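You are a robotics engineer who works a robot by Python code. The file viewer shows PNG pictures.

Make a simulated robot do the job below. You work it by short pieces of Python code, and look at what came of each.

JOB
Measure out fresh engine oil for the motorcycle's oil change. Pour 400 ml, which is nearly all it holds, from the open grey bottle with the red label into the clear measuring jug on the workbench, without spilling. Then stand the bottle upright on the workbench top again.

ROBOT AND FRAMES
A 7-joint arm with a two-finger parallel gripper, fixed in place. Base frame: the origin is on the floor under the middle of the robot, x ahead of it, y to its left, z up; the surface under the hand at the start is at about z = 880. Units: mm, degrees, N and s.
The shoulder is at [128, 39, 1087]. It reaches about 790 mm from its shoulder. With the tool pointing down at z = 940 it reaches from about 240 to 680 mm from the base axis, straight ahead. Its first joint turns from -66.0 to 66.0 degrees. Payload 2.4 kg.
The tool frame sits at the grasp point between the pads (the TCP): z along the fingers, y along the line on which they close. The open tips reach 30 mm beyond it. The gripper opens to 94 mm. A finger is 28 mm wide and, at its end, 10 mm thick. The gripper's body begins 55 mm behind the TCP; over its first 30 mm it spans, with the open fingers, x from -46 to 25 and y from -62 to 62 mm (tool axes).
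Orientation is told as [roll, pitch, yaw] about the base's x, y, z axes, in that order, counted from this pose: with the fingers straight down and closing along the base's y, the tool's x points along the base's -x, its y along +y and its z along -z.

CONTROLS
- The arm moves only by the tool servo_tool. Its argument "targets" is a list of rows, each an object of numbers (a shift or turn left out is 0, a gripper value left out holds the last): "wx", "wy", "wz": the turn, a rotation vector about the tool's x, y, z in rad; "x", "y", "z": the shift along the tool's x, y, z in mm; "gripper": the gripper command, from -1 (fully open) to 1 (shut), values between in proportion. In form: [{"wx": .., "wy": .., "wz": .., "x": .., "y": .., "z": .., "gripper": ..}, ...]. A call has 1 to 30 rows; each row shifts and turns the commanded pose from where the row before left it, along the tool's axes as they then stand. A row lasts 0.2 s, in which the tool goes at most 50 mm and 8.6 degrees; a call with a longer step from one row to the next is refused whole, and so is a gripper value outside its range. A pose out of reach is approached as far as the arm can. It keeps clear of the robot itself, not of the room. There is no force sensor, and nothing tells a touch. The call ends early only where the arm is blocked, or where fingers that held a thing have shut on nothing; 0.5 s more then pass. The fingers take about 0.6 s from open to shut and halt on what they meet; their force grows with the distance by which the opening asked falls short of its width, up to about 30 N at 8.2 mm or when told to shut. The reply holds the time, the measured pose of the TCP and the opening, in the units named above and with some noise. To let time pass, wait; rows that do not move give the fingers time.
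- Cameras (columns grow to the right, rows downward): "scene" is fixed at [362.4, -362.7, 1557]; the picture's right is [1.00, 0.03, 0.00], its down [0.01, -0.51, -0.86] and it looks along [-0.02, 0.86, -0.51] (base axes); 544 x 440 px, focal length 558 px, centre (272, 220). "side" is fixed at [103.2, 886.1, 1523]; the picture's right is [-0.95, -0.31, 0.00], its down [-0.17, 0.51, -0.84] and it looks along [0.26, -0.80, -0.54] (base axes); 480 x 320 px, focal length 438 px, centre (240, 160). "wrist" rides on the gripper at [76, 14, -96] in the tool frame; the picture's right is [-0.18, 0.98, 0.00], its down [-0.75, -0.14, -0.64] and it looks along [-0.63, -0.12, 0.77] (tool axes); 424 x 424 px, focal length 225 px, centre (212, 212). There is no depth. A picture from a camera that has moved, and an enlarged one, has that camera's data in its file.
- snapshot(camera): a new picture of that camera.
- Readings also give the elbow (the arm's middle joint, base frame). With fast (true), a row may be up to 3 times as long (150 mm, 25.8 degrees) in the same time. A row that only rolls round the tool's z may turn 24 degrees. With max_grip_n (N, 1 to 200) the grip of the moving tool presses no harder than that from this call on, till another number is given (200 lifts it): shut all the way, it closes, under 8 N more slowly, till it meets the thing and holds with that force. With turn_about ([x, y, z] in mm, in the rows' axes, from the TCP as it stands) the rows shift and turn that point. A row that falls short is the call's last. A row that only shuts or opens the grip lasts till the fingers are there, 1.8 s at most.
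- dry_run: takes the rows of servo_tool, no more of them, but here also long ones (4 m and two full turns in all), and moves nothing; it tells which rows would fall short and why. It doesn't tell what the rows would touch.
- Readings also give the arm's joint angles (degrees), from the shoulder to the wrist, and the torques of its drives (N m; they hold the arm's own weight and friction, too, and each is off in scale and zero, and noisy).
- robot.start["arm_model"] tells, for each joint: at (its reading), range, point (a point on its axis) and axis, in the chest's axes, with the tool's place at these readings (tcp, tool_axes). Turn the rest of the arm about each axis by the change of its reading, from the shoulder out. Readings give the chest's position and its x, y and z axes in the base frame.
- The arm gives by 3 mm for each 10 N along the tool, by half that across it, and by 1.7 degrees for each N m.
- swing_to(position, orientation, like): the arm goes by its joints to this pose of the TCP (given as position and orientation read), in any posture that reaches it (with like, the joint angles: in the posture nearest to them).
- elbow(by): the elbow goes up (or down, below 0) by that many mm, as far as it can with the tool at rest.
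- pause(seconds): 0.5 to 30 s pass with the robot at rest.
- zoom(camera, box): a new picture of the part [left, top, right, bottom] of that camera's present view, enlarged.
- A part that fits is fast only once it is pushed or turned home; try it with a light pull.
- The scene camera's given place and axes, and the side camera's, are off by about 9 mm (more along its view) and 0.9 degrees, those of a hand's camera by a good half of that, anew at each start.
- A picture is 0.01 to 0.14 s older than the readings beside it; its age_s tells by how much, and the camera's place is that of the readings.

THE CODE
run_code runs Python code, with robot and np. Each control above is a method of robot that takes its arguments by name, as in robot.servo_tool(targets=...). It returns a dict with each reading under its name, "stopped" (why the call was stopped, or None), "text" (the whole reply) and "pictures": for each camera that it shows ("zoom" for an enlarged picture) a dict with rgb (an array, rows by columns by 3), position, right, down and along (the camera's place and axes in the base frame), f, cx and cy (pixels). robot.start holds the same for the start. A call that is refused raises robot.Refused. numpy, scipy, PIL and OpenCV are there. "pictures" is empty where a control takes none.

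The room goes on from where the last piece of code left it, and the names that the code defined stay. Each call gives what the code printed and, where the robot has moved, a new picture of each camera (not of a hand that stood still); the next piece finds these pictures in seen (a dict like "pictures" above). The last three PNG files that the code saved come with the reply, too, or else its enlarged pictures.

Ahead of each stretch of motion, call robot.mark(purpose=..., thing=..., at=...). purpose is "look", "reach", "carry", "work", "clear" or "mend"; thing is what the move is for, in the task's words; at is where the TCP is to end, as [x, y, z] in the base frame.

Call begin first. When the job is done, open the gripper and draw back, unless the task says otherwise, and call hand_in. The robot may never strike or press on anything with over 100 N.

Request:
begin()

```text
The code runs in /workdir/runs/start0.
t: 0.0
position: [221.6, 280.1, 1282.4]
orientation: [-0.1, 0.0, 0.0]
gripper_width: 94.2
joint angles: [-16.8, -52.0, -5.7, 86.5, 0.0, 99.3, 68.8]
joint torques: [-0.16, -0.01, -3.72, -3.59, 0.04, 0.01, 0.0]
elbow: [125.0, 34.3, 1410.8]
chest position: [-1.8, -0.3, 1119.9]
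chest axes: [[1.0, -0.0004, 0.0], [0.0004, 1.0, 0.0], [0.0, 0.0, 1.0]]
at 0 s; pictures: scene, wrist, side
```

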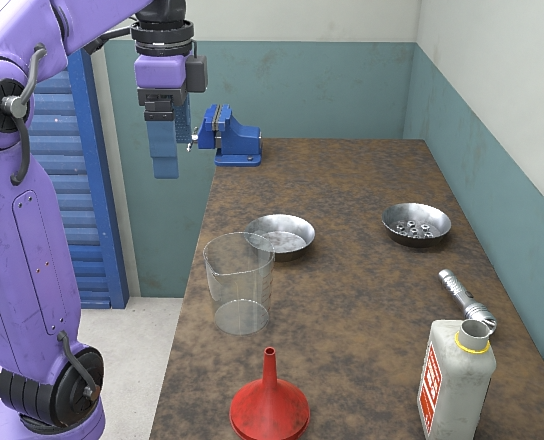

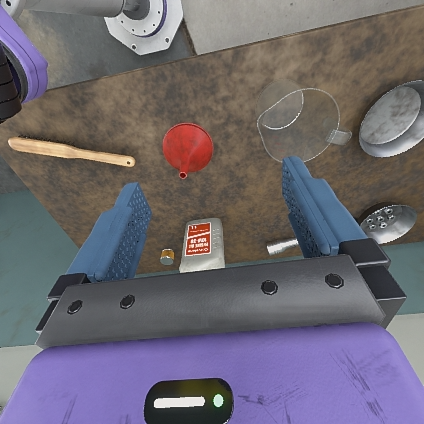

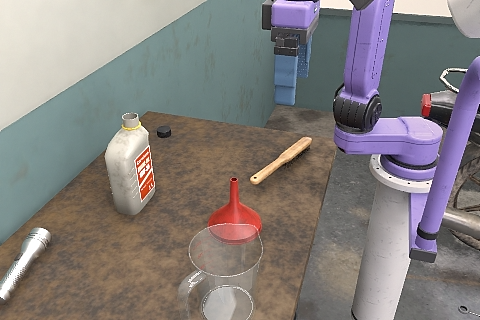

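```python
from PIL import Image
import json
s=robot.start
print({k:v for k,v in s.items() if k not in('pictures',)})
for k,p in s['pictures'].items():
    print(k,{a:b for a,b in p.items() if a!='rgb'})
def save(p,name,scale=1):
    im=Image.fromarray(p['rgb'] if isinstance(p,dict) else p)
    if scale!=1: im=im.resize((int(im.width*scale),int(im.height*scale)),Image.LANCZOS)
    im.save(name)
z1=robot.zoom(camera='scene',box=[390,300,530,440])
z2=robot.zoom(camera='side',box=[75,105,195,225])
z3=robot.zoom(camera='scene',box=[180,215,310,345])
for z in (z1,z2,z3):
    p=z['pictures']['zoom'];print(p['rgb'].shape,{a:b for a,b in p.items() if a!='rgb'})
```

```text
{'stopped': None, 'text': 't: 0.0\nposition: [221.6, 280.1, 1282.4]\norientation: [-0.1, 0.0, 0.0]\ngripper_width: 94.2\njoint angles: [-16.8, -52.0, -5.7, 86.5, 0.0, 99.3, 68.8]\njoint torques: [-0.16, -0.01, -3.72, -3.59, 0.04, 0.01, 0.0]\nelbow: [125.0, 34.3, 1410.8]\nchest position: [-1.8, -0.3, 1119.9]\nchest axes: [[1.0, -0.0004, 0.0], [0.0004, 1.0, 0.0], [0.0, 0.0, 1.0]]', 't': 0.0, 'position': [221.6, 280.1, 1282.4], 'orientation': [-0.1, 0.0, 0.0], 'gripper_width': 94.2, 'joint angles': [-16.8, -52.0, -5.7, 86.5, 0.0, 99.3, 68.8], 'joint torques': [-0.16, -0.01, -3.72, -3.59, 0.04, 0.01, 0.0], 'elbow': [125.0, 34.3, 1410.8], 'chest position': [-1.8, -0.3, 1119.9], 'chest axes': [[1.0, -0.0004, 0.0], [0.0004, 1.0, 0.0], [0.0, 0.0, 1.0]], 'arm_model': {'at': [-16.76, -52.01, -5.73, 86.47, -0.01, 99.26, 68.79], 'range': [[-64.0, 64.0], [-129.0, 129.0], [-84.0, 118.0], [2.0, 147.0], [-164.0, 164.0], [-115.0, 115.0], [-172.0, 172.0]], 'point': [[0.0, 0.0, -113.0], [128.3, 38.6, -33.0], [128.3, 38.6, 0.0], [127.3, 36.1, 292.4], [156.5, 111.3, 332.4], [221.9, 279.4, 361.8], [221.9, 279.4, 298.8]], 'axis': [[0.0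, 0.0, -1.0], [0.0, 0.0, -1.0], [-0.9321, 0.3622, 0.0], [-0.9321, 0.3622, 0.0], [0.3575, 0.9199, 0.1609], [-0.9321, 0.3622, -0.0001], [0.0001, -0.0001, -1.0]], 'slides': [False, False, False, False, False, False, False], 'tcp': [221.9, 279.4, 163.8], 'tool_axes': [[-1.0, 0.0004, -0.0001], [0.0004, 1.0, -0.0001], [0.0001, -0.0001, -1.0]]}}
scene {'position': array([ 362.4, -362.7, 1557. ]), 'right': array([0.9997, 0.0253, 0.    ]), 'down': array([ 0.013 , -0.5136, -0.8579]), 'along': array([-0.0217,  0.8576, -0.5138]), 'f': 558.2, 'cx': 272.0, 'cy': 220.0, 'age_s': 0.048}
wrist {'position': array([ 145.5,  293.3, 1380.9]), 'right': array([1.861e-01, 9.826e-01, 3.000e-04]), 'down': array([ 0.7536, -0.1428,  0.6417]), 'along': array([ 0.6305, -0.1193, -0.767 ]), 'f': 225.0, 'cx': 212.0, 'cy': 212.0, 'age_s': 0.034}
side {'position': array([ 103.2,  886.1, 1523. ]), 'right': array([-0.9511, -0.3088,  0.    ]), 'down': array([-0.1668,  0.5136, -0.8417]), 'along': array([ 0.2599, -0.8005, -0.54  ]), 'f': 438.0, 'cx': 240.0, 'cy': 160.0, 'age_s': 0.041}
(440, 544, 3) {'position': array([ 362.4, -362.7, 1557. ]), 'right': array([0.9997, 0.0253, 0.    ]), 'down': array([ 0.013 , -0.5136, -0.8579]), 'along': array([-0.0217,  0.8576, -0.5138]), 'f': 1754.3, 'cx': -310.9, 'cy': -251.4, 'age_s': 0.048}
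(320, 480, 3) {'position': array([ 103.2,  886.1, 1523. ]), 'right': array([-0.9511, -0.3088,  0.    ]), 'down': array([-0.1668,  0.5136, -0.8417]), 'along': array([ 0.2599, -0.8005, -0.54  ]), 'f': 1168.1, 'cx': 520.0, 'cy': 146.7, 'age_s': 0.041}
(440, 544, 3) {'position': array([ 362.4, -362.7, 1557. ]), 'right': array([0.9997, 0.0253, 0.    ]), 'down': array([ 0.013 , -0.5136, -0.8579]), 'along': array([-0.0217,  0.8576, -0.5138]), 'f': 1889.2, 'cx': 363.4, 'cy': 16.9, 'age_s': 0.048}
at 0 s; pictures: 002_zoom.png, 003_zoom.png, 004_zoom.png
```

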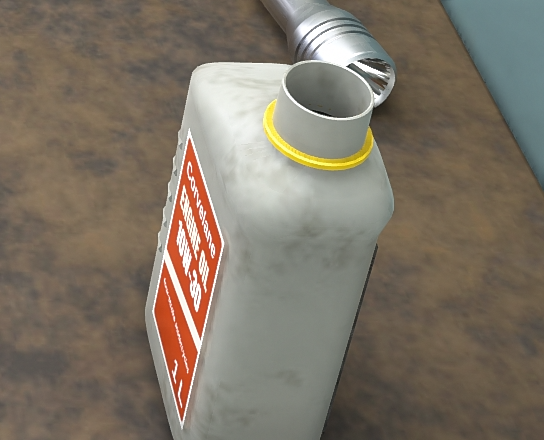

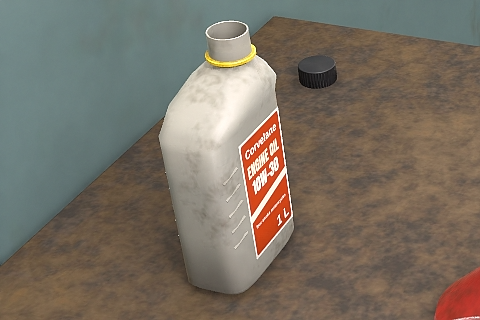

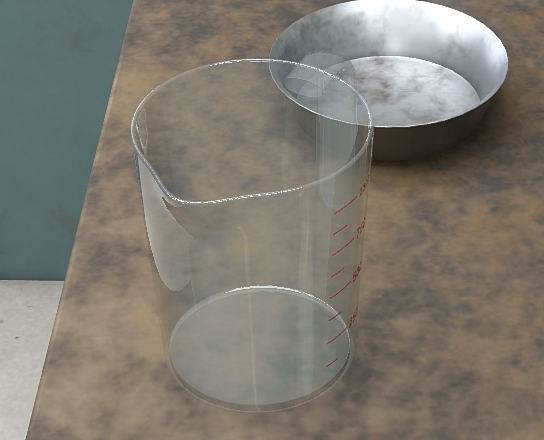

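```python
def ray(p,u,v):
    d=np.array(p['along'])+np.array(p['right'])*(u-p['cx'])/p['f']+np.array(p['down'])*(v-p['cy'])/p['f']
    return np.array(p['position'],float),d/np.linalg.norm(d)
def onz(p,u,v,z):
    o,d=ray(p,u,v);return o+d*(z-o[2])/d[2]
def proj(p,X):
    X=np.array(X,float)-np.array(p['position'])
    a=X@np.array(p['along'])
    return np.stack([p['cx']+p['f']*(X@np.array(p['right']))/a,p['cy']+p['f']*(X@np.array(p['down']))/a],-1)
def tri(*obs):
    A=np.zeros((3,3));b=np.zeros(3);rs=[ray(*o) for o in obs]
    for o,d in rs:
        M=np.eye(3)-np.outer(d,d);A+=M;b+=M@o
    X=np.linalg.solve(A,b)
    return X,[np.linalg.norm(np.cross(X-o,d)) for o,d in rs]
def Z(cam,box):
    return robot.zoom(camera=cam,box=box)['pictures']['zoom']
Z1,Z2,Z3=[z['pictures']['zoom'] for z in (z1,z2,z3)]
print('mouth',tri((Z1,327,89),(Z2,227,30)))
Z4=Z('wrist',[150,200,240,290]);Z5=Z('wrist',[245,65,365,185]);Z6=Z('side',[160,210,290,320])
S=s['pictures']
print('funnel',tri((S['scene'],269.5,350),(S['side'],234,179),(S['wrist'],183,175)))
```

```text
mouth (array([ 592.45395773,  155.58301356, 1094.68970283]), [np.float64(3.6422614271720013), np.float64(3.6422614271720306)])
funnel (array([ 343.77036597,  199.709076  , 1013.39209032]), [np.float64(1.0121659749037013), np.float64(5.20513972941014), np.float64(4.384596667594465)])
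at 0 s; pictures: 005_zoom.png, 006_zoom.png, 007_zoom.png
```

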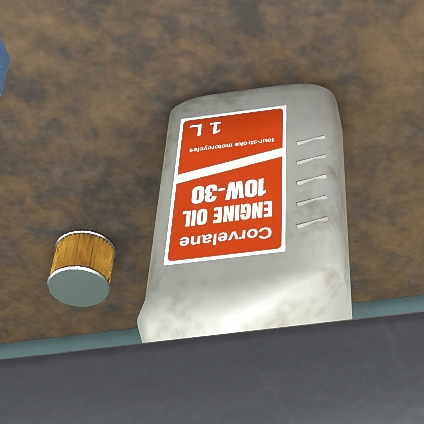

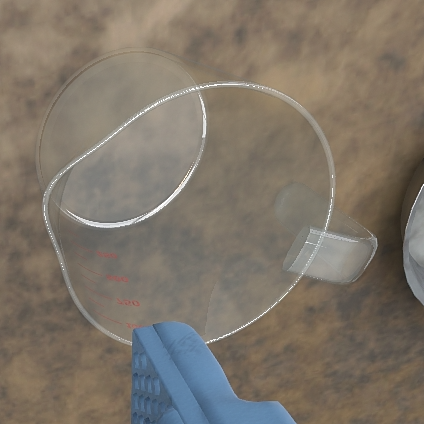

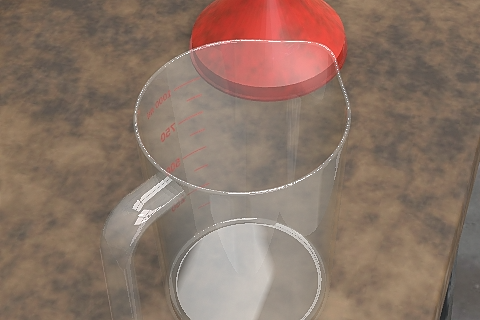

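```python
def big(cam,box,k=6):
    # mosaic at k x
    W,H={'scene':(544,440),'side':(480,320),'wrist':(424,424)}[cam]
    import cv2
    l,t,r,b=box
    out=np.zeros((int((b-t)*k),int((r-l)*k),3),np.uint8)
    w,h=W/k,H/k
    base=robot.snapshot(camera=cam)['pictures'][cam]
    P=dict(base);P['f']=base['f']*k;P['cx']=(base['cx']-l)*k;P['cy']=(base['cy']-t)*k
    y=t
    while y<b:
        x=l
        while x<r:
            x0=min(x,W-w);y0=min(y,H-h)
            p=Z(cam,[x0,y0,x0+w,y0+h])
            sc=P['f']/p['f']
            M=np.array([[sc,0,P['cx']-sc*p['cx']+0.5*(sc-1)],[0,sc,P['cy']-sc*p['cy']+0.5*(sc-1)]])
            im=cv2.warpAffine(p['rgb'],M,(out.shape[1],out.shape[0]),flags=cv2.INTER_LINEAR)
            m=cv2.warpAffine(np.full(p['rgb'].shape[:2],255,np.uint8),M,(out.shape[1],out.shape[0]),flags=cv2.INTER_LINEAR)
            out[m==255]=im[m==255]
            x+=w-2
        y+=h-2
    P['rgb']=out
    return P
B1=big('scene',[400,305,520,440]);B2=big('side',[90,105,185,225]);B3=big('wrist',[150,205,240,285])
save(B1,'b1.png');save(B2,'b2.png');save(B3,'b3.png')
```

```text
at 0 s; pictures: b1.png, b2.png, b3.png
```

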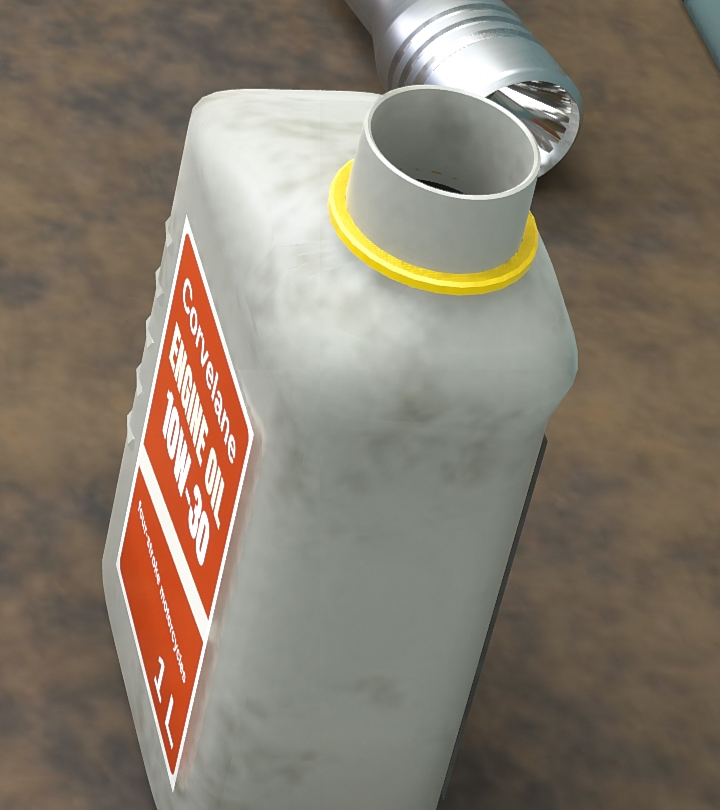

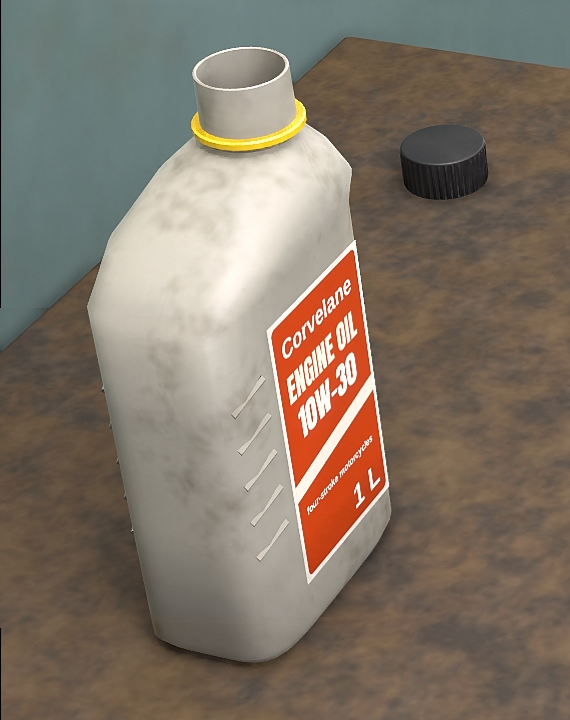

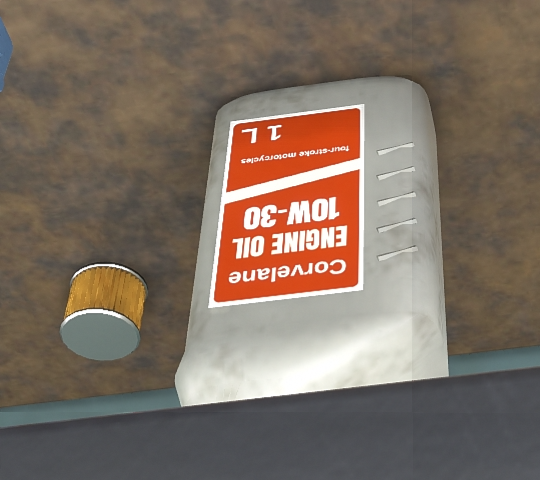

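```python
lab={'TL':[(B1,187,214),(B2,266,330),(B3,363,290)],
'TR':[(B1,254,435),(B2,355,240),(B3,208,308)],
'BL':[(B1,117,563),(B2,308,583),(B3,365,104)],
'BR':[(B1,173,792),(B2,388,487),(B3,230,121)]}
for k,v in lab.items(): print(k,*[np.round(a,1) for a in tri(*v)])
G1=big('scene',[125,75,215,190]);G2=big('side',[255,15,330,115]);G3=big('wrist',[100,140,330,230],4)
save(G1,'g1.png');save(G2,'g2.png');save(G3,'g3.png')
```

```text
TL [ 562.8  210.4 1023.9] [2.4 5.4 3.2]
TR [ 562.6  145.  1023.5] [2.2 5.3 3.2]
BL [562.7 210.3 910.7] [1.7 6.3 4.6]
BR [562.6 144.9 909.8] [1.6 5.9 4.4]
at 0 s; pictures: g1.png, g2.png, g3.png
```

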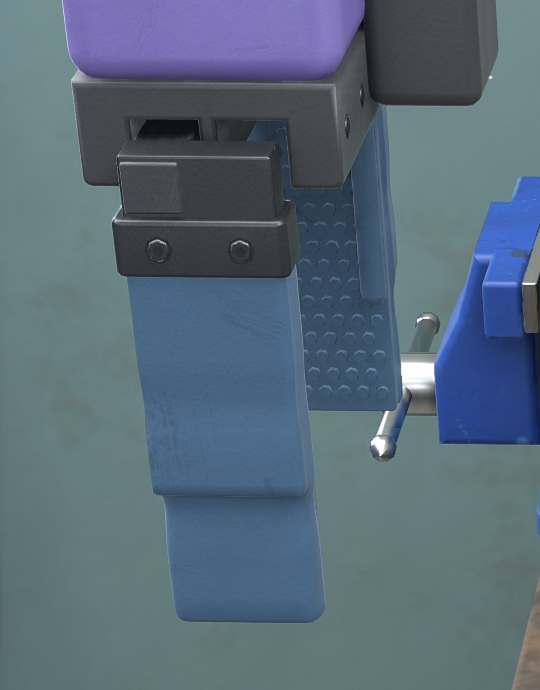

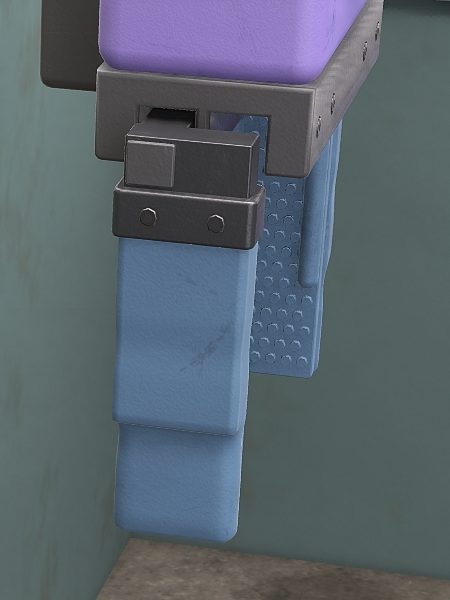

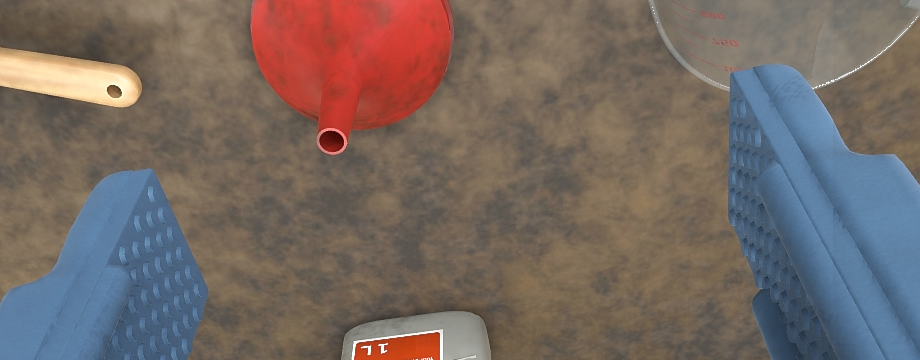

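```python
print(proj(G1,[[235.6,327.2,1252.4],[221.6,223,1252.4]]))
print(proj(G2,[[207.6,233,1252.4],[221.6,337.2,1252.4]]))
print(proj(G3,[[207.6,233,1252.4],[235.6,233,1252.4],[207.6,327.2,1252.4],[235.6,327.2,1252.4]]))
J1=big('scene',[190,205,325,365],5);J2=big('side',[165,165,285,320],5);J3=big('wrist',[245,65,424,180],5)
save(J1,'j1.png');save(J2,'j2.png');save(J3,'j3.png')
```

```text
[[394.47014102 447.77945645]
 [244.70536765 660.85903125]]
[[296.54636614 397.75089398]
 [152.59193279 554.87339452]]
[[151.53973788 120.00198831]
 [212.58395336 255.06827712]
 [749.83120609  15.30661076]
 [745.60972667 172.61782615]]
at 0 s; pictures: j1.png, j2.png, j3.png
```

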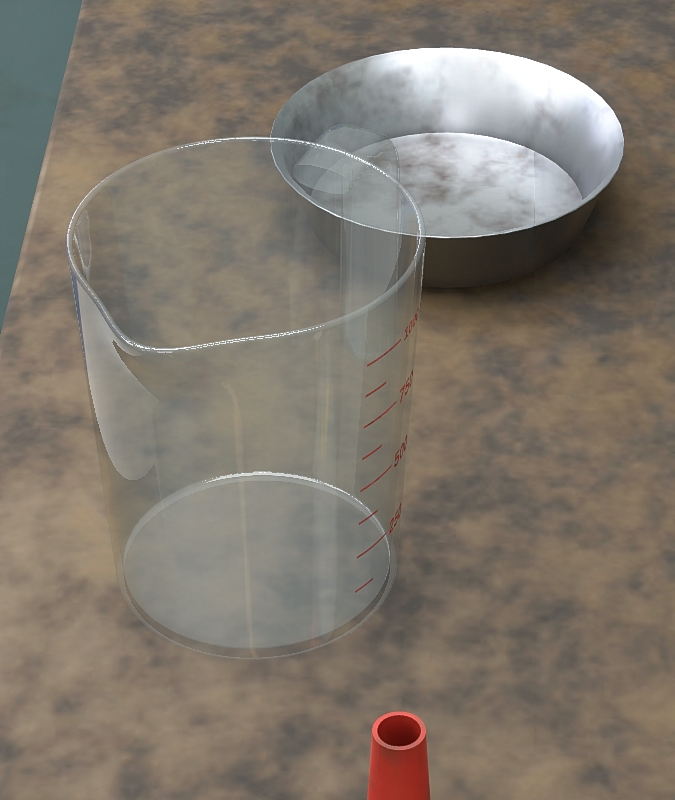

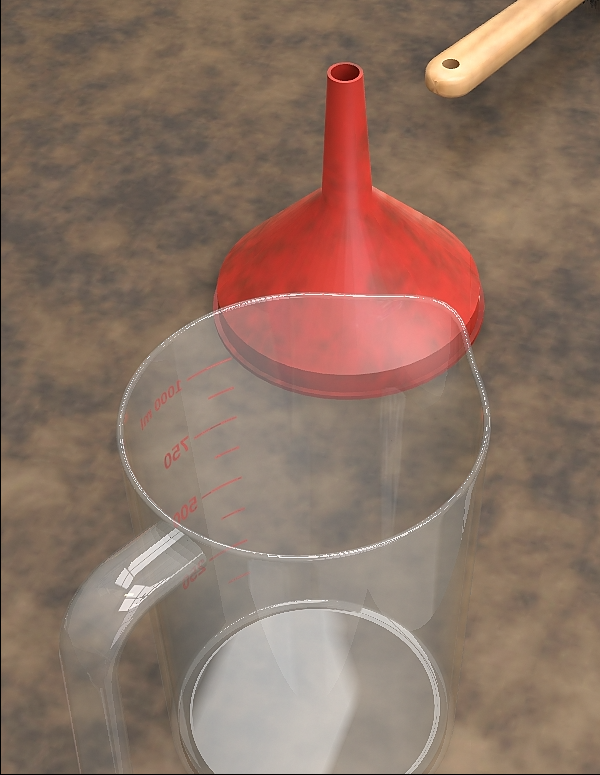

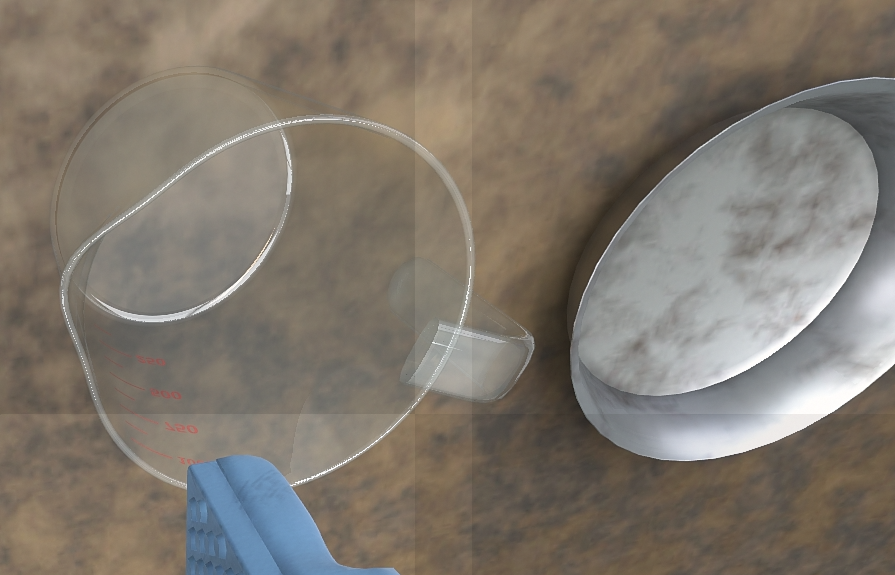

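```python
from scipy.optimize import least_squares
from scipy.spatial.transform import Rotation as Rot
for P in (B1,G1,J1):P['cam']='scene'
for P in (B2,G2,J2):P['cam']='side'
for P in (B3,G3,J3):P['cam']='wrist'
def corr(P,c):
    A=np.array([P['right'],P['down'],P['along']]).T
    u,_,vt=np.linalg.svd(A);A=u@vt
    Q=dict(P);Q['position']=np.array(P['position'])+A@c[:3]
    A2=A@Rot.from_rotvec(np.radians(c[3:])).as_matrix()
    Q['right'],Q['down'],Q['along']=A2.T
    return Q
pts=dict(lab)
pts['fun']=[(J1,399.5,730.5),(J2,345,72.5),(G3,332,141)]
pts['hole']=[(J2,451,64),(G3,115,91.5)]
circ={'mouth':([592,156,1095,18],[(B1,[(366,125),(425,85),(540,160),(480,199),(400,176),(500,104)]),(B2,[(193,73),(240,47),(289,64),(240,90)])]),
'rim':([310,385,1030,57],[(J1,[(68,240),(100,182),(160,150),(250,138),(340,152),(400,190),(422,238),(400,283),(350,315)]),(J2,[(120,425),(140,485),(200,535),(300,557),(400,535),(465,485),(488,425),(160,352),(220,311)]),(J3,[(330,118),(400,135),(455,190),(471,260),(455,340),(410,411),(330,469),(150,470),(110,427),(270,127)])]),
'base':([310,385,884,48],[(J1,[(125,565),(260,474),(390,560),(255,648),(180,493),(345,497)]),(J2,[(190,710),(315,606),(435,705),(230,633),(400,635)]),(J3,[(57,220),(195,72),(288,180),(160,316),(100,117),(250,268)])]),
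'bowl':([370,610,915,70],[(J1,[(271,143),(447,47),(623,145),(450,237),(330,210),(570,211)]),(J3,[(570,360),(680,461),(870,78),(650,192),(800,432)])])}
cams=['scene','side','wrist']
def unpack(x):
    C={c:x[6*i:6*i+6] for i,c in enumerate(cams)};i=18
    Pp={}
    for k in pts:Pp[k]=x[i:i+3];i+=3
    Cc={}
    for k in circ:Cc[k]=x[i:i+4];i+=4
    return C,Pp,Cc,x[i:]
th=np.linspace(0,2*np.pi,721)
def cdist(Q,c,uv):
    X=np.stack([c[0]+c[3]*np.cos(th),c[1]+c[3]*np.sin(th),c[2]+0*th],1);q=proj(Q,X);out=[]
    for p in uv:
        j=np.argmin(((q[:-1]-p)**2).sum(1));t=q[j+1]-q[j];t/=np.linalg.norm(t);d=np.array(p)-q[j];out.append(t[0]*d[1]-t[1]*d[0])
    return np.array(out)
def res(x):
    C,Pp,Cc,e=unpack(x);r=[]
    for c in cams:
        k=0.55 if c=='wrist' else 1
        r+=list(C[c]/(k*np.array([5,5,8,.55,.55,.55])))
    cache={}
    def Q(P):
        if id(P) not in cache:cache[id(P)]=corr(P,C[P['cam']])
        return cache[id(P)]
    for k,o in pts.items():
        for P,u,v in o:r+=list((proj(Q(P),Pp[k])-[u,v])/1.5)
    for k,(c0,o) in circ.items():
        for P,uv in o:r+=list(cdist(Q(P),Cc[k],uv)/2.5)
    L,w=e;zt=1282.8-L
    for P,X,uv,sg in [(G1,[221.7+w,326.9,zt],(397,409),3),(G2,[221.7-w,232.7,zt],(312,377),3),(G1,[221.7,224.5,zt],(250,622),5),(G2,[221.7,335,zt],(175,536),5),
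        (G3,[221.6-w,233,zt],(152,169),5),(G3,[221.6+w,233,zt],(208,291),6),(G3,[221.6-w,327.2,zt],(730,72),5),(G3,[221.6+w,327.2,zt],(729,222),6)]:
        r+=list((proj(Q(P),X)-uv)/sg)
    r+=list((Pp['TL']-Pp['BL'])[:2]/.3)+list((Pp['TR']-Pp['BR'])[:2]/.3)+[(Pp['TL']-Pp['TR'])[2]/.3,(Pp['BL']-Pp['BR'])[2]/.3]
    return np.array(r)
x0=np.concatenate([np.zeros(18)]+[tri(*o)[0] for o in pts.values()]+[np.array(c[0],float) for c in circ.values()]+[[24,14]])
sol=least_squares(res,x0)
C,Pp,Cc,e=unpack(sol.x)
np.set_printoptions(precision=2,suppress=True,linewidth=150)
print(sol.cost*2,len(sol.fun));print(C);print(Pp);print(Cc);print(e)
for uv in [(157,636),(200,655),(265,661),(300,645),(388,530)]:print(onz(corr(B2,C['side']),*uv,880))
for uv in [(218,110),(250,92),(385,76),(420,88)]:print(onz(corr(B3,C['wrist']),*uv,880))
```

```text
54.33845489608015 140
{'scene': array([-4.54, -0.62,  7.79, -0.33,  0.22, -0.16]), 'side': array([-3.69, -2.3 , -1.71, -0.25, -0.09,  0.25]), 'wrist': array([ 1.34, -3.98, -7.25,  0.37,  0.09, -0.31])}
{'TL': array([ 563.44,  213.23, 1020.04]), 'TR': array([ 563.01,  147.48, 1019.99]), 'BL': array([563.51, 213.13, 905.5 ]), 'BR': array([563.07, 147.44, 905.41]), 'fun': array([ 344.23,  200.52, 1007.45]), 'hole': array([336.61,  68.69, 924.85])}
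{'mouth': array([ 593.49,  158.5 , 1092.68,   16.84]), 'rim': array([ 287.37,  409.24, 1027.13,   58.37]), 'base': array([287.54, 409.52, 884.87,  46.26]), 'bowl': array([353.11, 637.42, 921.  ,  74.37])}
[26.59 13.92]
[621.82 231.37 880.  ]
[600.18 236.31 880.  ]
[574.83 231.94 880.  ]
[566.78 219.51 880.  ]
[568.24 144.12 880.  ]
[577.07 135.15 880.  ]
[568.12 153.95 880.  ]
[569.78 222.13 880.  ]
[580.7 237.9 880. ]
at 0 s; pictures: none, as the robot has not moved
```

```python
def cc(P,cam=None): return corr(P,C[cam or P['cam']])
W0=cc(S['wrist'],'wrist');SC=cc(S['scene'],'scene');SD=cc(S['side'],'side')
print('filter base near edge',onz(cc(B3),108,263,881),onz(cc(B3),70,283,881),onz(cc(B3),147,290,881))
for z in (910,920,930,940):print(z,onz(cc(B3),100,336,z))
print('cap',onz(cc(B2),444,145,900))
print('torch',onz(SC,445,275,895),onz(SC,485,322,900))
print('brush',tri((SD,308,139),(W0,10,142)))
H1=big('scene',[60,0,230,130],4);H2=big('side',[240,0,460,220],3)
save(H1,'h1.png');save(H2,'h2.png')
# bottle model overlay
import cv2
def rrect(cx,cy,a,b,r,z):
    o=[]
    for sx,sy,t0 in((1,1,0),(-1,1,90),(-1,-1,180),(1,-1,270)):
        for t in np.radians(np.linspace(t0,t0+90,7)):o.append([cx+sx*(a-r)+r*np.cos(t),cy+sy*(b-r)+r*np.sin(t),z])
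    return np.array(o)
ims=[]
for P in (B1,B2,B3):
    im=P['rgb'].copy()
    for z in (884,960,1030,1045):
        cv2.polylines(im,[proj(cc(P),rrect(593.5,185,29.5,52,13,z)).round().astype(np.int32)],True,(0,255,0),1)
    ims.append(np.pad(im,((0,810-im.shape[0]),(0,0),(0,0))))
save(np.hstack(ims),'ov.png')
```

```text
filter base near edge [677.48  45.75 881.  ] [689.97  19.38 881.  ] [703.63  60.63 881.  ]
910 [704.03  37.36 910.  ]
920 [692.09  42.82 920.  ]
930 [680.15  48.27 930.  ]
940 [668.21  53.73 940.  ]
cap [ 672.33 -122.47  900.  ]
torch [679.15 531.82 895.  ] [713.58 390.56 900.  ]
brush (array([ 251.4 , -170.83,  912.33]), [np.float64(2.28155047025812), np.float64(2.281550470258024)])
at 0 s; pictures: h1.png, h2.png, ov.png
```

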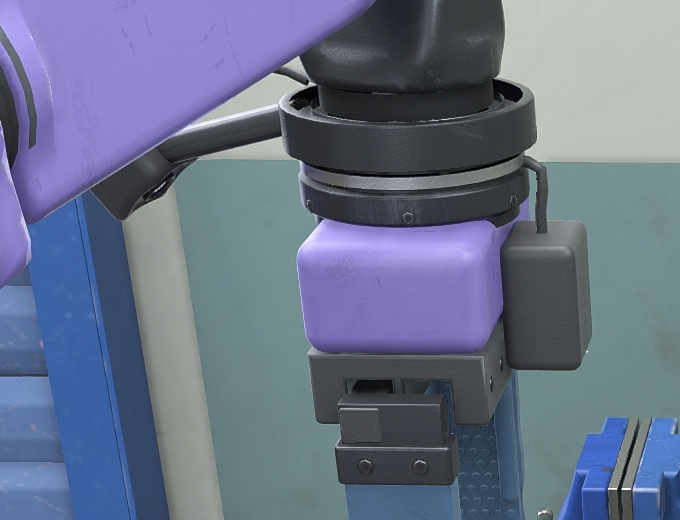

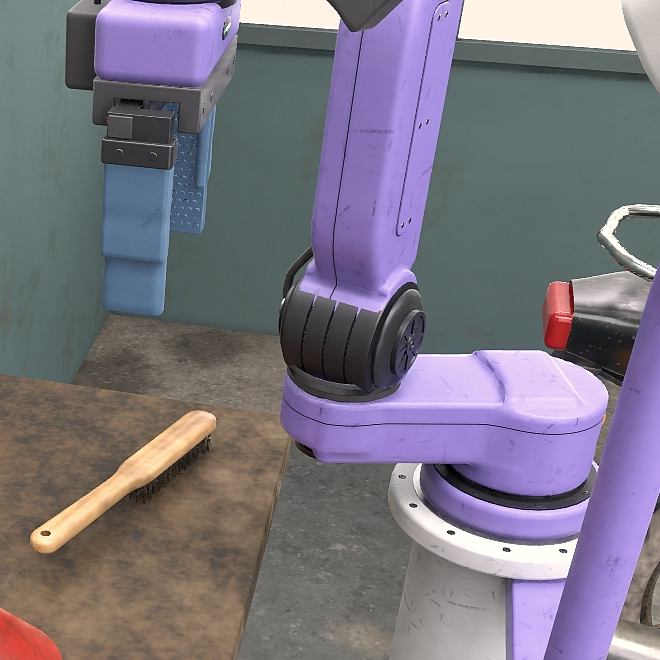

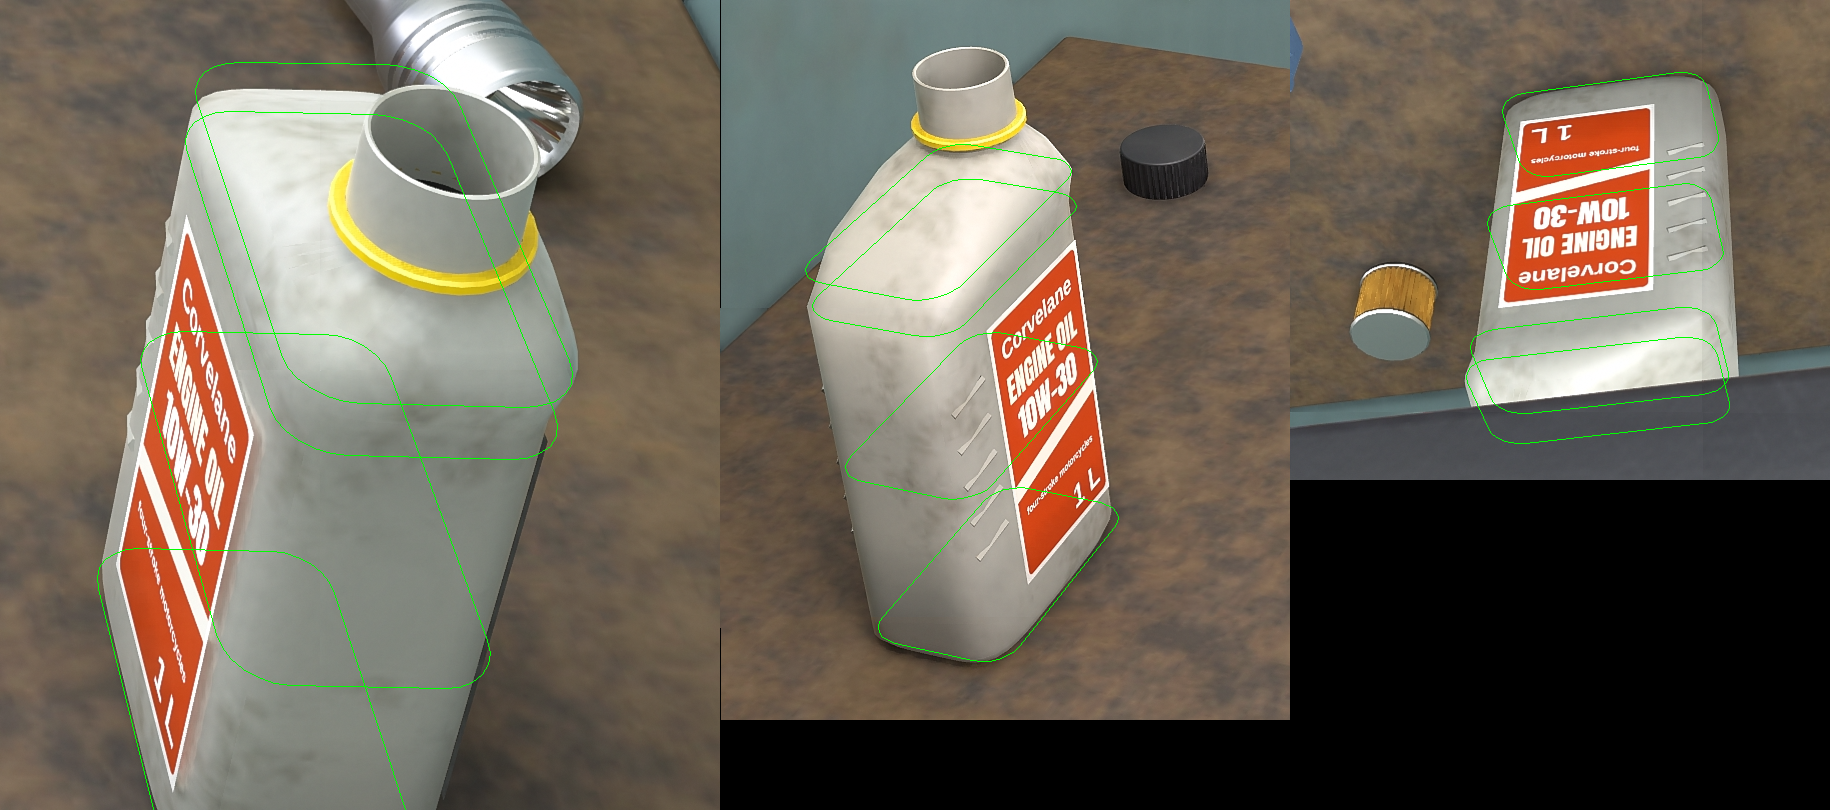

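```python
from scipy.spatial.transform import Slerp
R0=np.diag([-1.,1,-1])
def Rof(o):return Rot.from_euler('xyz',o,degrees=True).as_matrix()@R0
def pose(r):return np.array(r['position'],float),Rof(r['orientation'])
def rows_from(p,R,path,grip=None):
    rows=[]
    for q,Q in path:
        d=R.T@(q-p);w=Rot.from_matrix(R.T@Q).as_rotvec()
        row=dict(x=d[0],y=d[1],z=d[2],wx=w[0],wy=w[1],wz=w[2])
        if grip is not None:row['gripper']=grip
        rows.append({k:float(v) for k,v in row.items()});p,R=q,Q
    return rows
def mx(rows):return max(np.linalg.norm([r['x'],r['y'],r['z']]) for r in rows),max(np.degrees(np.linalg.norm([r['wx'],r['wy'],r['wz']])) for r in rows)
def bez(P,t):
    P=[np.array(p,float) for p in P]
    while len(P)>1:P=[a*(1-t)+b*t for a,b in zip(P,P[1:])]
    return P[0]
def ease(n):
    t=np.arange(1,n+1)/n;return t*t*(3-2*t)
Rg=np.array([[0,0,1.],[1,0,0],[0,1,0]]).T
pg=np.array([593.5,181,975.])
p0,Rs=pose(s)
pre=np.array([593.5,70,978.])
sl=Slerp([0,1],Rot.from_matrix([Rs,Rg]))
path1=[(bez([p0,[400,230,1282],[585,55,1130],pre],t),sl(t).as_matrix()) for t in ease(24)]
rows1=rows_from(p0,Rs,path1,-1);print(mx(rows1))
print(robot.dry_run(targets=rows1)['text'])
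mo=Rg.T@(np.array([593.5,158.5,1092.7])-pg)
def pourpose(m,tilt):
    R=Rot.from_rotvec([0,-np.radians(tilt),0]).as_matrix()@Rg
    return np.array(m,float)-R@mo,R
full=path1[2::3]+[(pg,Rg),(pg+[0,0,60],Rg),pourpose([400,380,1100],50),pourpose([307,409,1078],78),pourpose([307,409,1060],125)]
print(robot.dry_run(targets=rows_from(p0,Rs,full))['text'])
am=s['arm_model'];chest=np.array(s['chest position'])
def fk(q):
    R=np.eye(3);t=np.zeros(3);J=[]
    for i in range(7):
        pt=np.array(am['point'][i]);J.append(R@pt+t+chest)
        Ri=Rot.from_rotvec(np.array(am['axis'][i])*np.radians(q[i]-am['at'][i])).as_matrix()
        t=t+R@(pt-Ri@pt);R=R@Ri
    return R@np.array(am['tcp'])+t+chest,R@np.array(am['tool_axes']).T,np.array(J)
def ik(p,R,q0):
    f=lambda q:np.r_[fk(q)[0]-p,300*Rot.from_matrix(fk(q)[1]@R.T).as_rotvec(),0.03*(q-q0)]
    rg=np.array(am['range']);return least_squares(f,q0,bounds=(rg[:,0],rg[:,1])).x
q=np.array(am['at'])
for p,R in full:
    q=ik(p,R,q);a=fk(q);print(p.round(),q.round(),np.linalg.norm(a[0]-p).round(1),'elb',a[2][3].round(),'wr',a[2][5].round())
```

```text
(np.float64(38.48354078024346), np.float64(7.486240021816438))
every row is in reach
every row is in reach
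[ 245.  273. 1282.] [-13. -49.  -4.  86.   4.  97.  65.] 0.0 elb [ 131.   32. 1412.] wr [ 255.  263. 1479.]
[ 305.  249. 1272.] [ -2. -42.  -0.  85.  15.  94.  57.] 0.0 elb [ 150.   22. 1411.] wr [ 338.  209. 1463.]
[ 387.  205. 1241.] [  9. -34.   9.  84.  30.  92.  46.] 0.0 elb [ 198.    9. 1403.] wr [ 444.  121. 1411.]
[ 471.  151. 1187.] [ 17. -25.  26.  81.  45.  92.  39.] 0.0 elb [ 275.  -18. 1371.] wr [ 537.   19. 1319.]
[ 538.  103. 1117.] [ 20. -18.  45.  74.  58.  94.  37.] 0.0 elb [ 347.  -56. 1309.] wr [ 595.  -67. 1202.]
[ 577.   76. 1049.] [ 21. -13.  61.  69.  70.  96.  38.] 0.0 elb [ 388.  -85. 1239.] wr [ 611. -115. 1089.]
[591.  69. 998.] [ 21. -11.  71.  67.  79.  96.  38.] 0.0 elb [ 404.  -95. 1189.] wr [ 601. -128. 1008.]
[594.  70. 978.] [ 20. -10.  75.  67.  82.  96.  38.] 0.0 elb [ 408.  -96. 1171.] wr [ 593. -128.  978.]
[594. 181. 975.] [ 13. -15.  73.  71.  91.  89.  36.] 0.0 elb [ 415.  -22. 1178.] wr [593. -17. 975.]
[ 594.  181. 1035.] [ 14. -15.  64.  76.  91.  89.  40.] 0.0 elb [ 401.  -23. 1225.] wr [ 593.  -17. 1035.]
[ 490.  402. 1024.] [  2. -32.  59.  93. 117.  76. -25.] 0.0 elb [ 359.  128. 1248.] wr [ 490.  205. 1024.]
[ 422.  432. 1054.] [  1. -40.  50. 106. 127.  75. -59.] 0.0 elb [ 318.  149. 1288.] wr [ 422.  234. 1054.]
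[ 403.  432. 1128.] [  3. -44.  36. 111. 127.  69. -99.] 0.0 elb [ 277.  122. 1339.] wr [ 403.  234. 1128.]
at 0 s; pictures: scene, wrist, side
```

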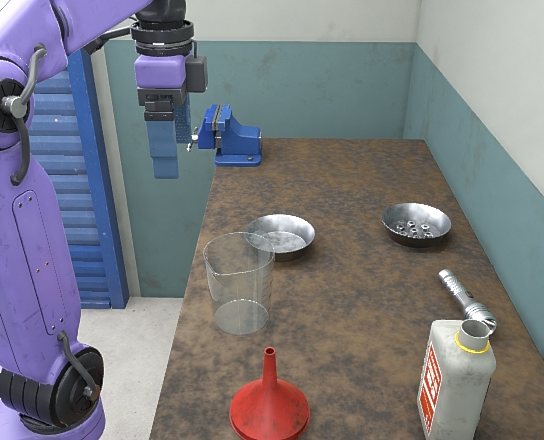

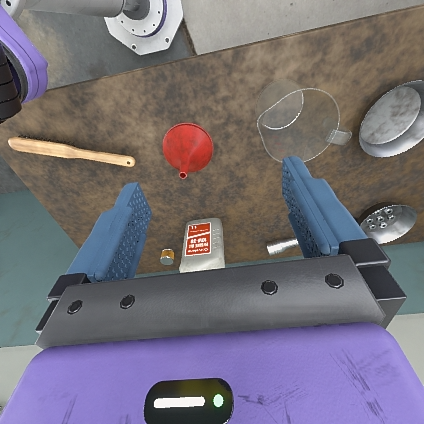

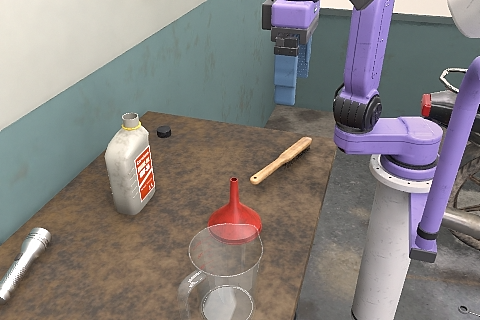

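```python
pre=np.array([593.5,80,976.])
path1=[(bez([p0,[400,170,1282],[593.5,-25,1050],pre],t),sl(t).as_matrix()) for t in ease(22)]
hand=np.array([[x,y,z] for x in(-14,14) for y in(-62,-47,47,62) for z in(30,0,-55)]+[[x,y,-60] for x in(-46,25) for y in(-62,0,62)]+[[92,14,-90]])
def dbox(X,lo,hi):return np.linalg.norm(np.maximum(0,np.maximum(np.array(lo)-X,X-np.array(hi))),axis=1).min()
cl=[dbox(p+hand@R.T,[562,133,880],[625,238,1094]) for p,R in path1];print(np.round(cl))
rows1=rows_from(p0,Rs,path1,-1);print(mx(rows1));d=robot.dry_run(targets=rows1)['text'];print(d)
if min(cl)>25 and 'every row' in d:
    robot.mark(purpose='reach',thing='grey oil bottle',at=pg.tolist())
    r=robot.servo_tool(targets=rows1);print(r['text'])
```

```text
[360. 353. 340. 323. 298. 267. 232. 194. 155. 113.  72.  31.  16.  22.  32.  37.  40.  38.  35.  31.  29.  28.]
(np.float64(46.36125115648338), np.float64(8.163205513860923))
every row is in reach
at 0 s; pictures: scene, wrist, side
```

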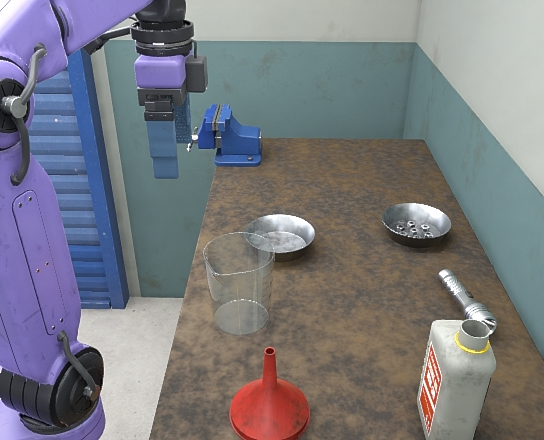

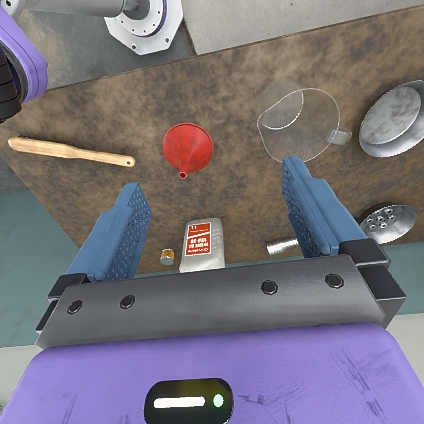

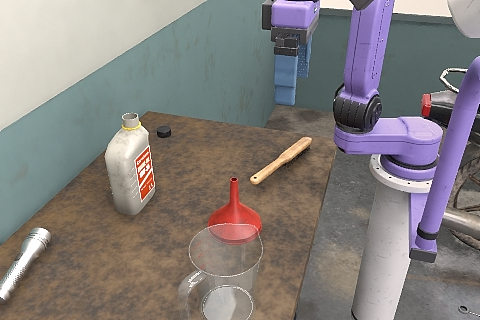

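```python
pre=np.array([593.5,75,976.])
path1=[(bez([p0,[380,110,1270],[593.5,-20,1050],pre],t),sl(t).as_matrix()) for t in ease(22)]
cl=[dbox(p+hand@R.T,[562,133,880],[625,238,1094]) for p,R in path1];print(np.round(cl))
rows1=rows_from(p0,Rs,path1,-1);print(mx(rows1));d=robot.dry_run(targets=rows1)['text'];print(d)
if min(cl)>25 and 'every row' in d:
    robot.mark(purpose='reach',thing='grey oil bottle',at=pg.tolist())
    r=robot.servo_tool(targets=rows1);print(r['text'])
```

```text
[360. 354. 342. 325. 299. 269. 235. 198. 158. 116.  74.  36.  30.  33.  39.  43.  44.  42.  39.  35.  33.  32.]
(np.float64(45.767589170075105), np.float64(8.163205513860923))
every row is in reach
t: 4.8
position: [592.8, 75.3, 978.5]
orientation: [-164.0, 89.7, 105.9]
gripper_width: 94.2
joint angles: [18.7, -8.9, 74.3, 68.0, 82.5, 96.1, 37.4]
joint torques: [-0.04, 0.15, -10.47, -2.49, 0.77, 0.87, 0.02]
elbow: [409.3, -93.1, 1173.5]
joints allow a turn about the tool's z of: [130.0, -230.0]
chest position: [-1.8, -0.3, 1119.9]
chest axes: [[1.0, 0.0, 0.0], [0.0, 1.0, 0.0], [0.0, 0.0, 1.0]]
at 5 s; pictures: scene, wrist, side
```

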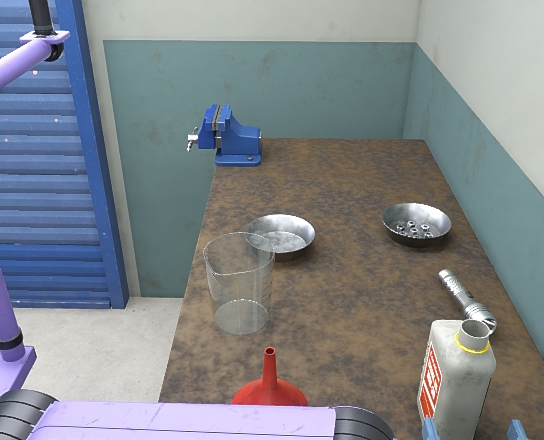

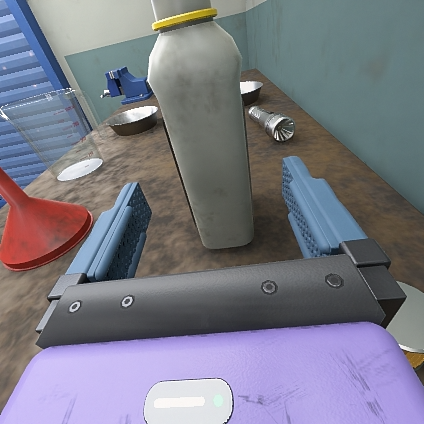

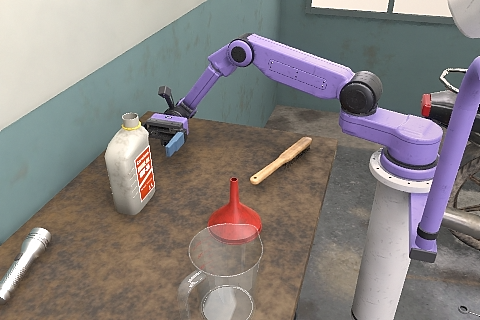

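```python
Wp=big('wrist',[90,0,340,270],3)
im=Wp['rgb'].copy()
for P,col in((cc(Wp,'wrist'),(0,255,0)),(Wp,(255,0,0))):
    for z in (882,975):
        cv2.polylines(im,[proj(P,rrect(593.5,187,29.5,50,13,z)).round().astype(np.int32)],True,col,1)
    X=np.stack([593.5+21*np.cos(th),158.5+21*np.sin(th),1072+0*th],1)
    cv2.polylines(im,[proj(P,X).round().astype(np.int32)],True,col,1)
save(im,'ov.png')
print(pose(r))
```

```text
(array([592.8,  75.3, 978.5]), array([[ 0.  ,  1.  ,  0.  ],
       [-0.01, -0.  ,  1.  ],
       [ 1.  , -0.  ,  0.01]]))
at 5 s; pictures: ov.png
```

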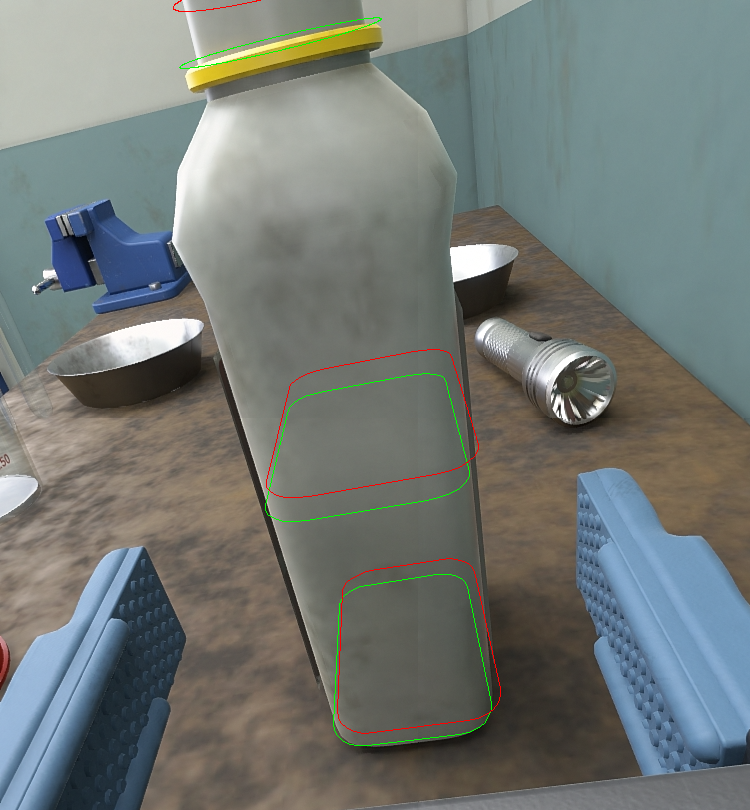

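```python
path2=[(pre+(pg-pre)*t,Rg) for t in ease(8)]
rows=rows_from(pre,Rg,path2,-1)+[{'gripper':1}]
r=robot.servo_tool(targets=rows,max_grip_n=30);print(r['text']);rg_=r
cmd=(pg.copy(),Rg.copy())
```

```text
t: 7.7
position: [594.6, 181.7, 976.6]
orientation: [166.0, 89.7, 75.8]
gripper_width: 64.5
joint angles: [11.0, -12.1, 72.9, 71.9, 91.1, 89.5, 35.1]
joint torques: [-0.05, 0.11, -10.36, -2.82, 0.85, 0.98, 0.02]
elbow: [417.9, -19.6, 1178.7]
joints allow a turn about the tool's z of: [130.0, -210.0]
chest position: [-1.8, -0.3, 1119.9]
chest axes: [[1.0, 0.0, 0.0], [0.0, 1.0, 0.0], [0.0, 0.0, 1.0]]
at 8 s; pictures: scene, wrist, side
```

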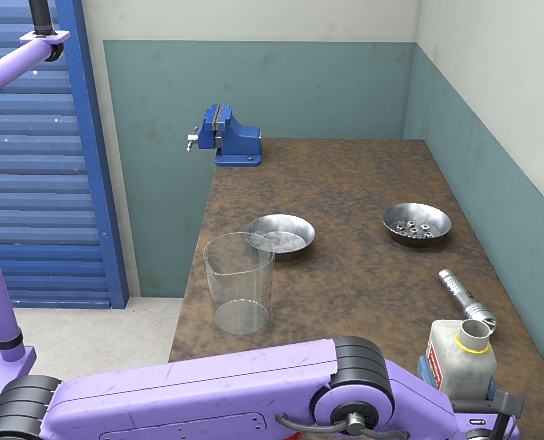

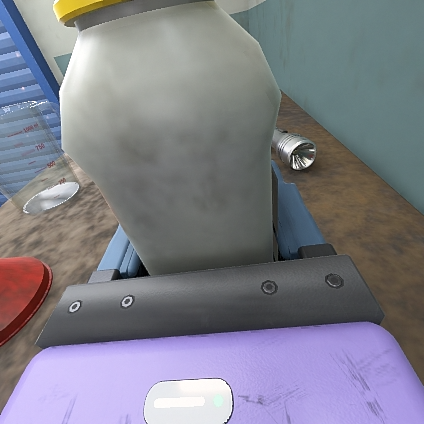

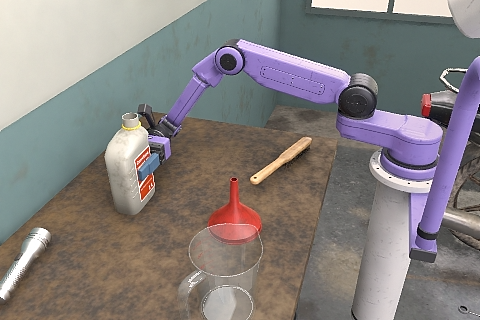

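```python
wg=seen['wrist']['rgb'].copy()
A1=big('scene',[400,305,520,440]);A2=big('side',[90,95,195,225]);A3=big('wrist',[60,130,350,300],3)
save(A1,'b1.png');save(A2,'b2.png');save(A3,'b3.png')
```

```text
at 8 s; pictures: b1.png, b2.png, b3.png
```

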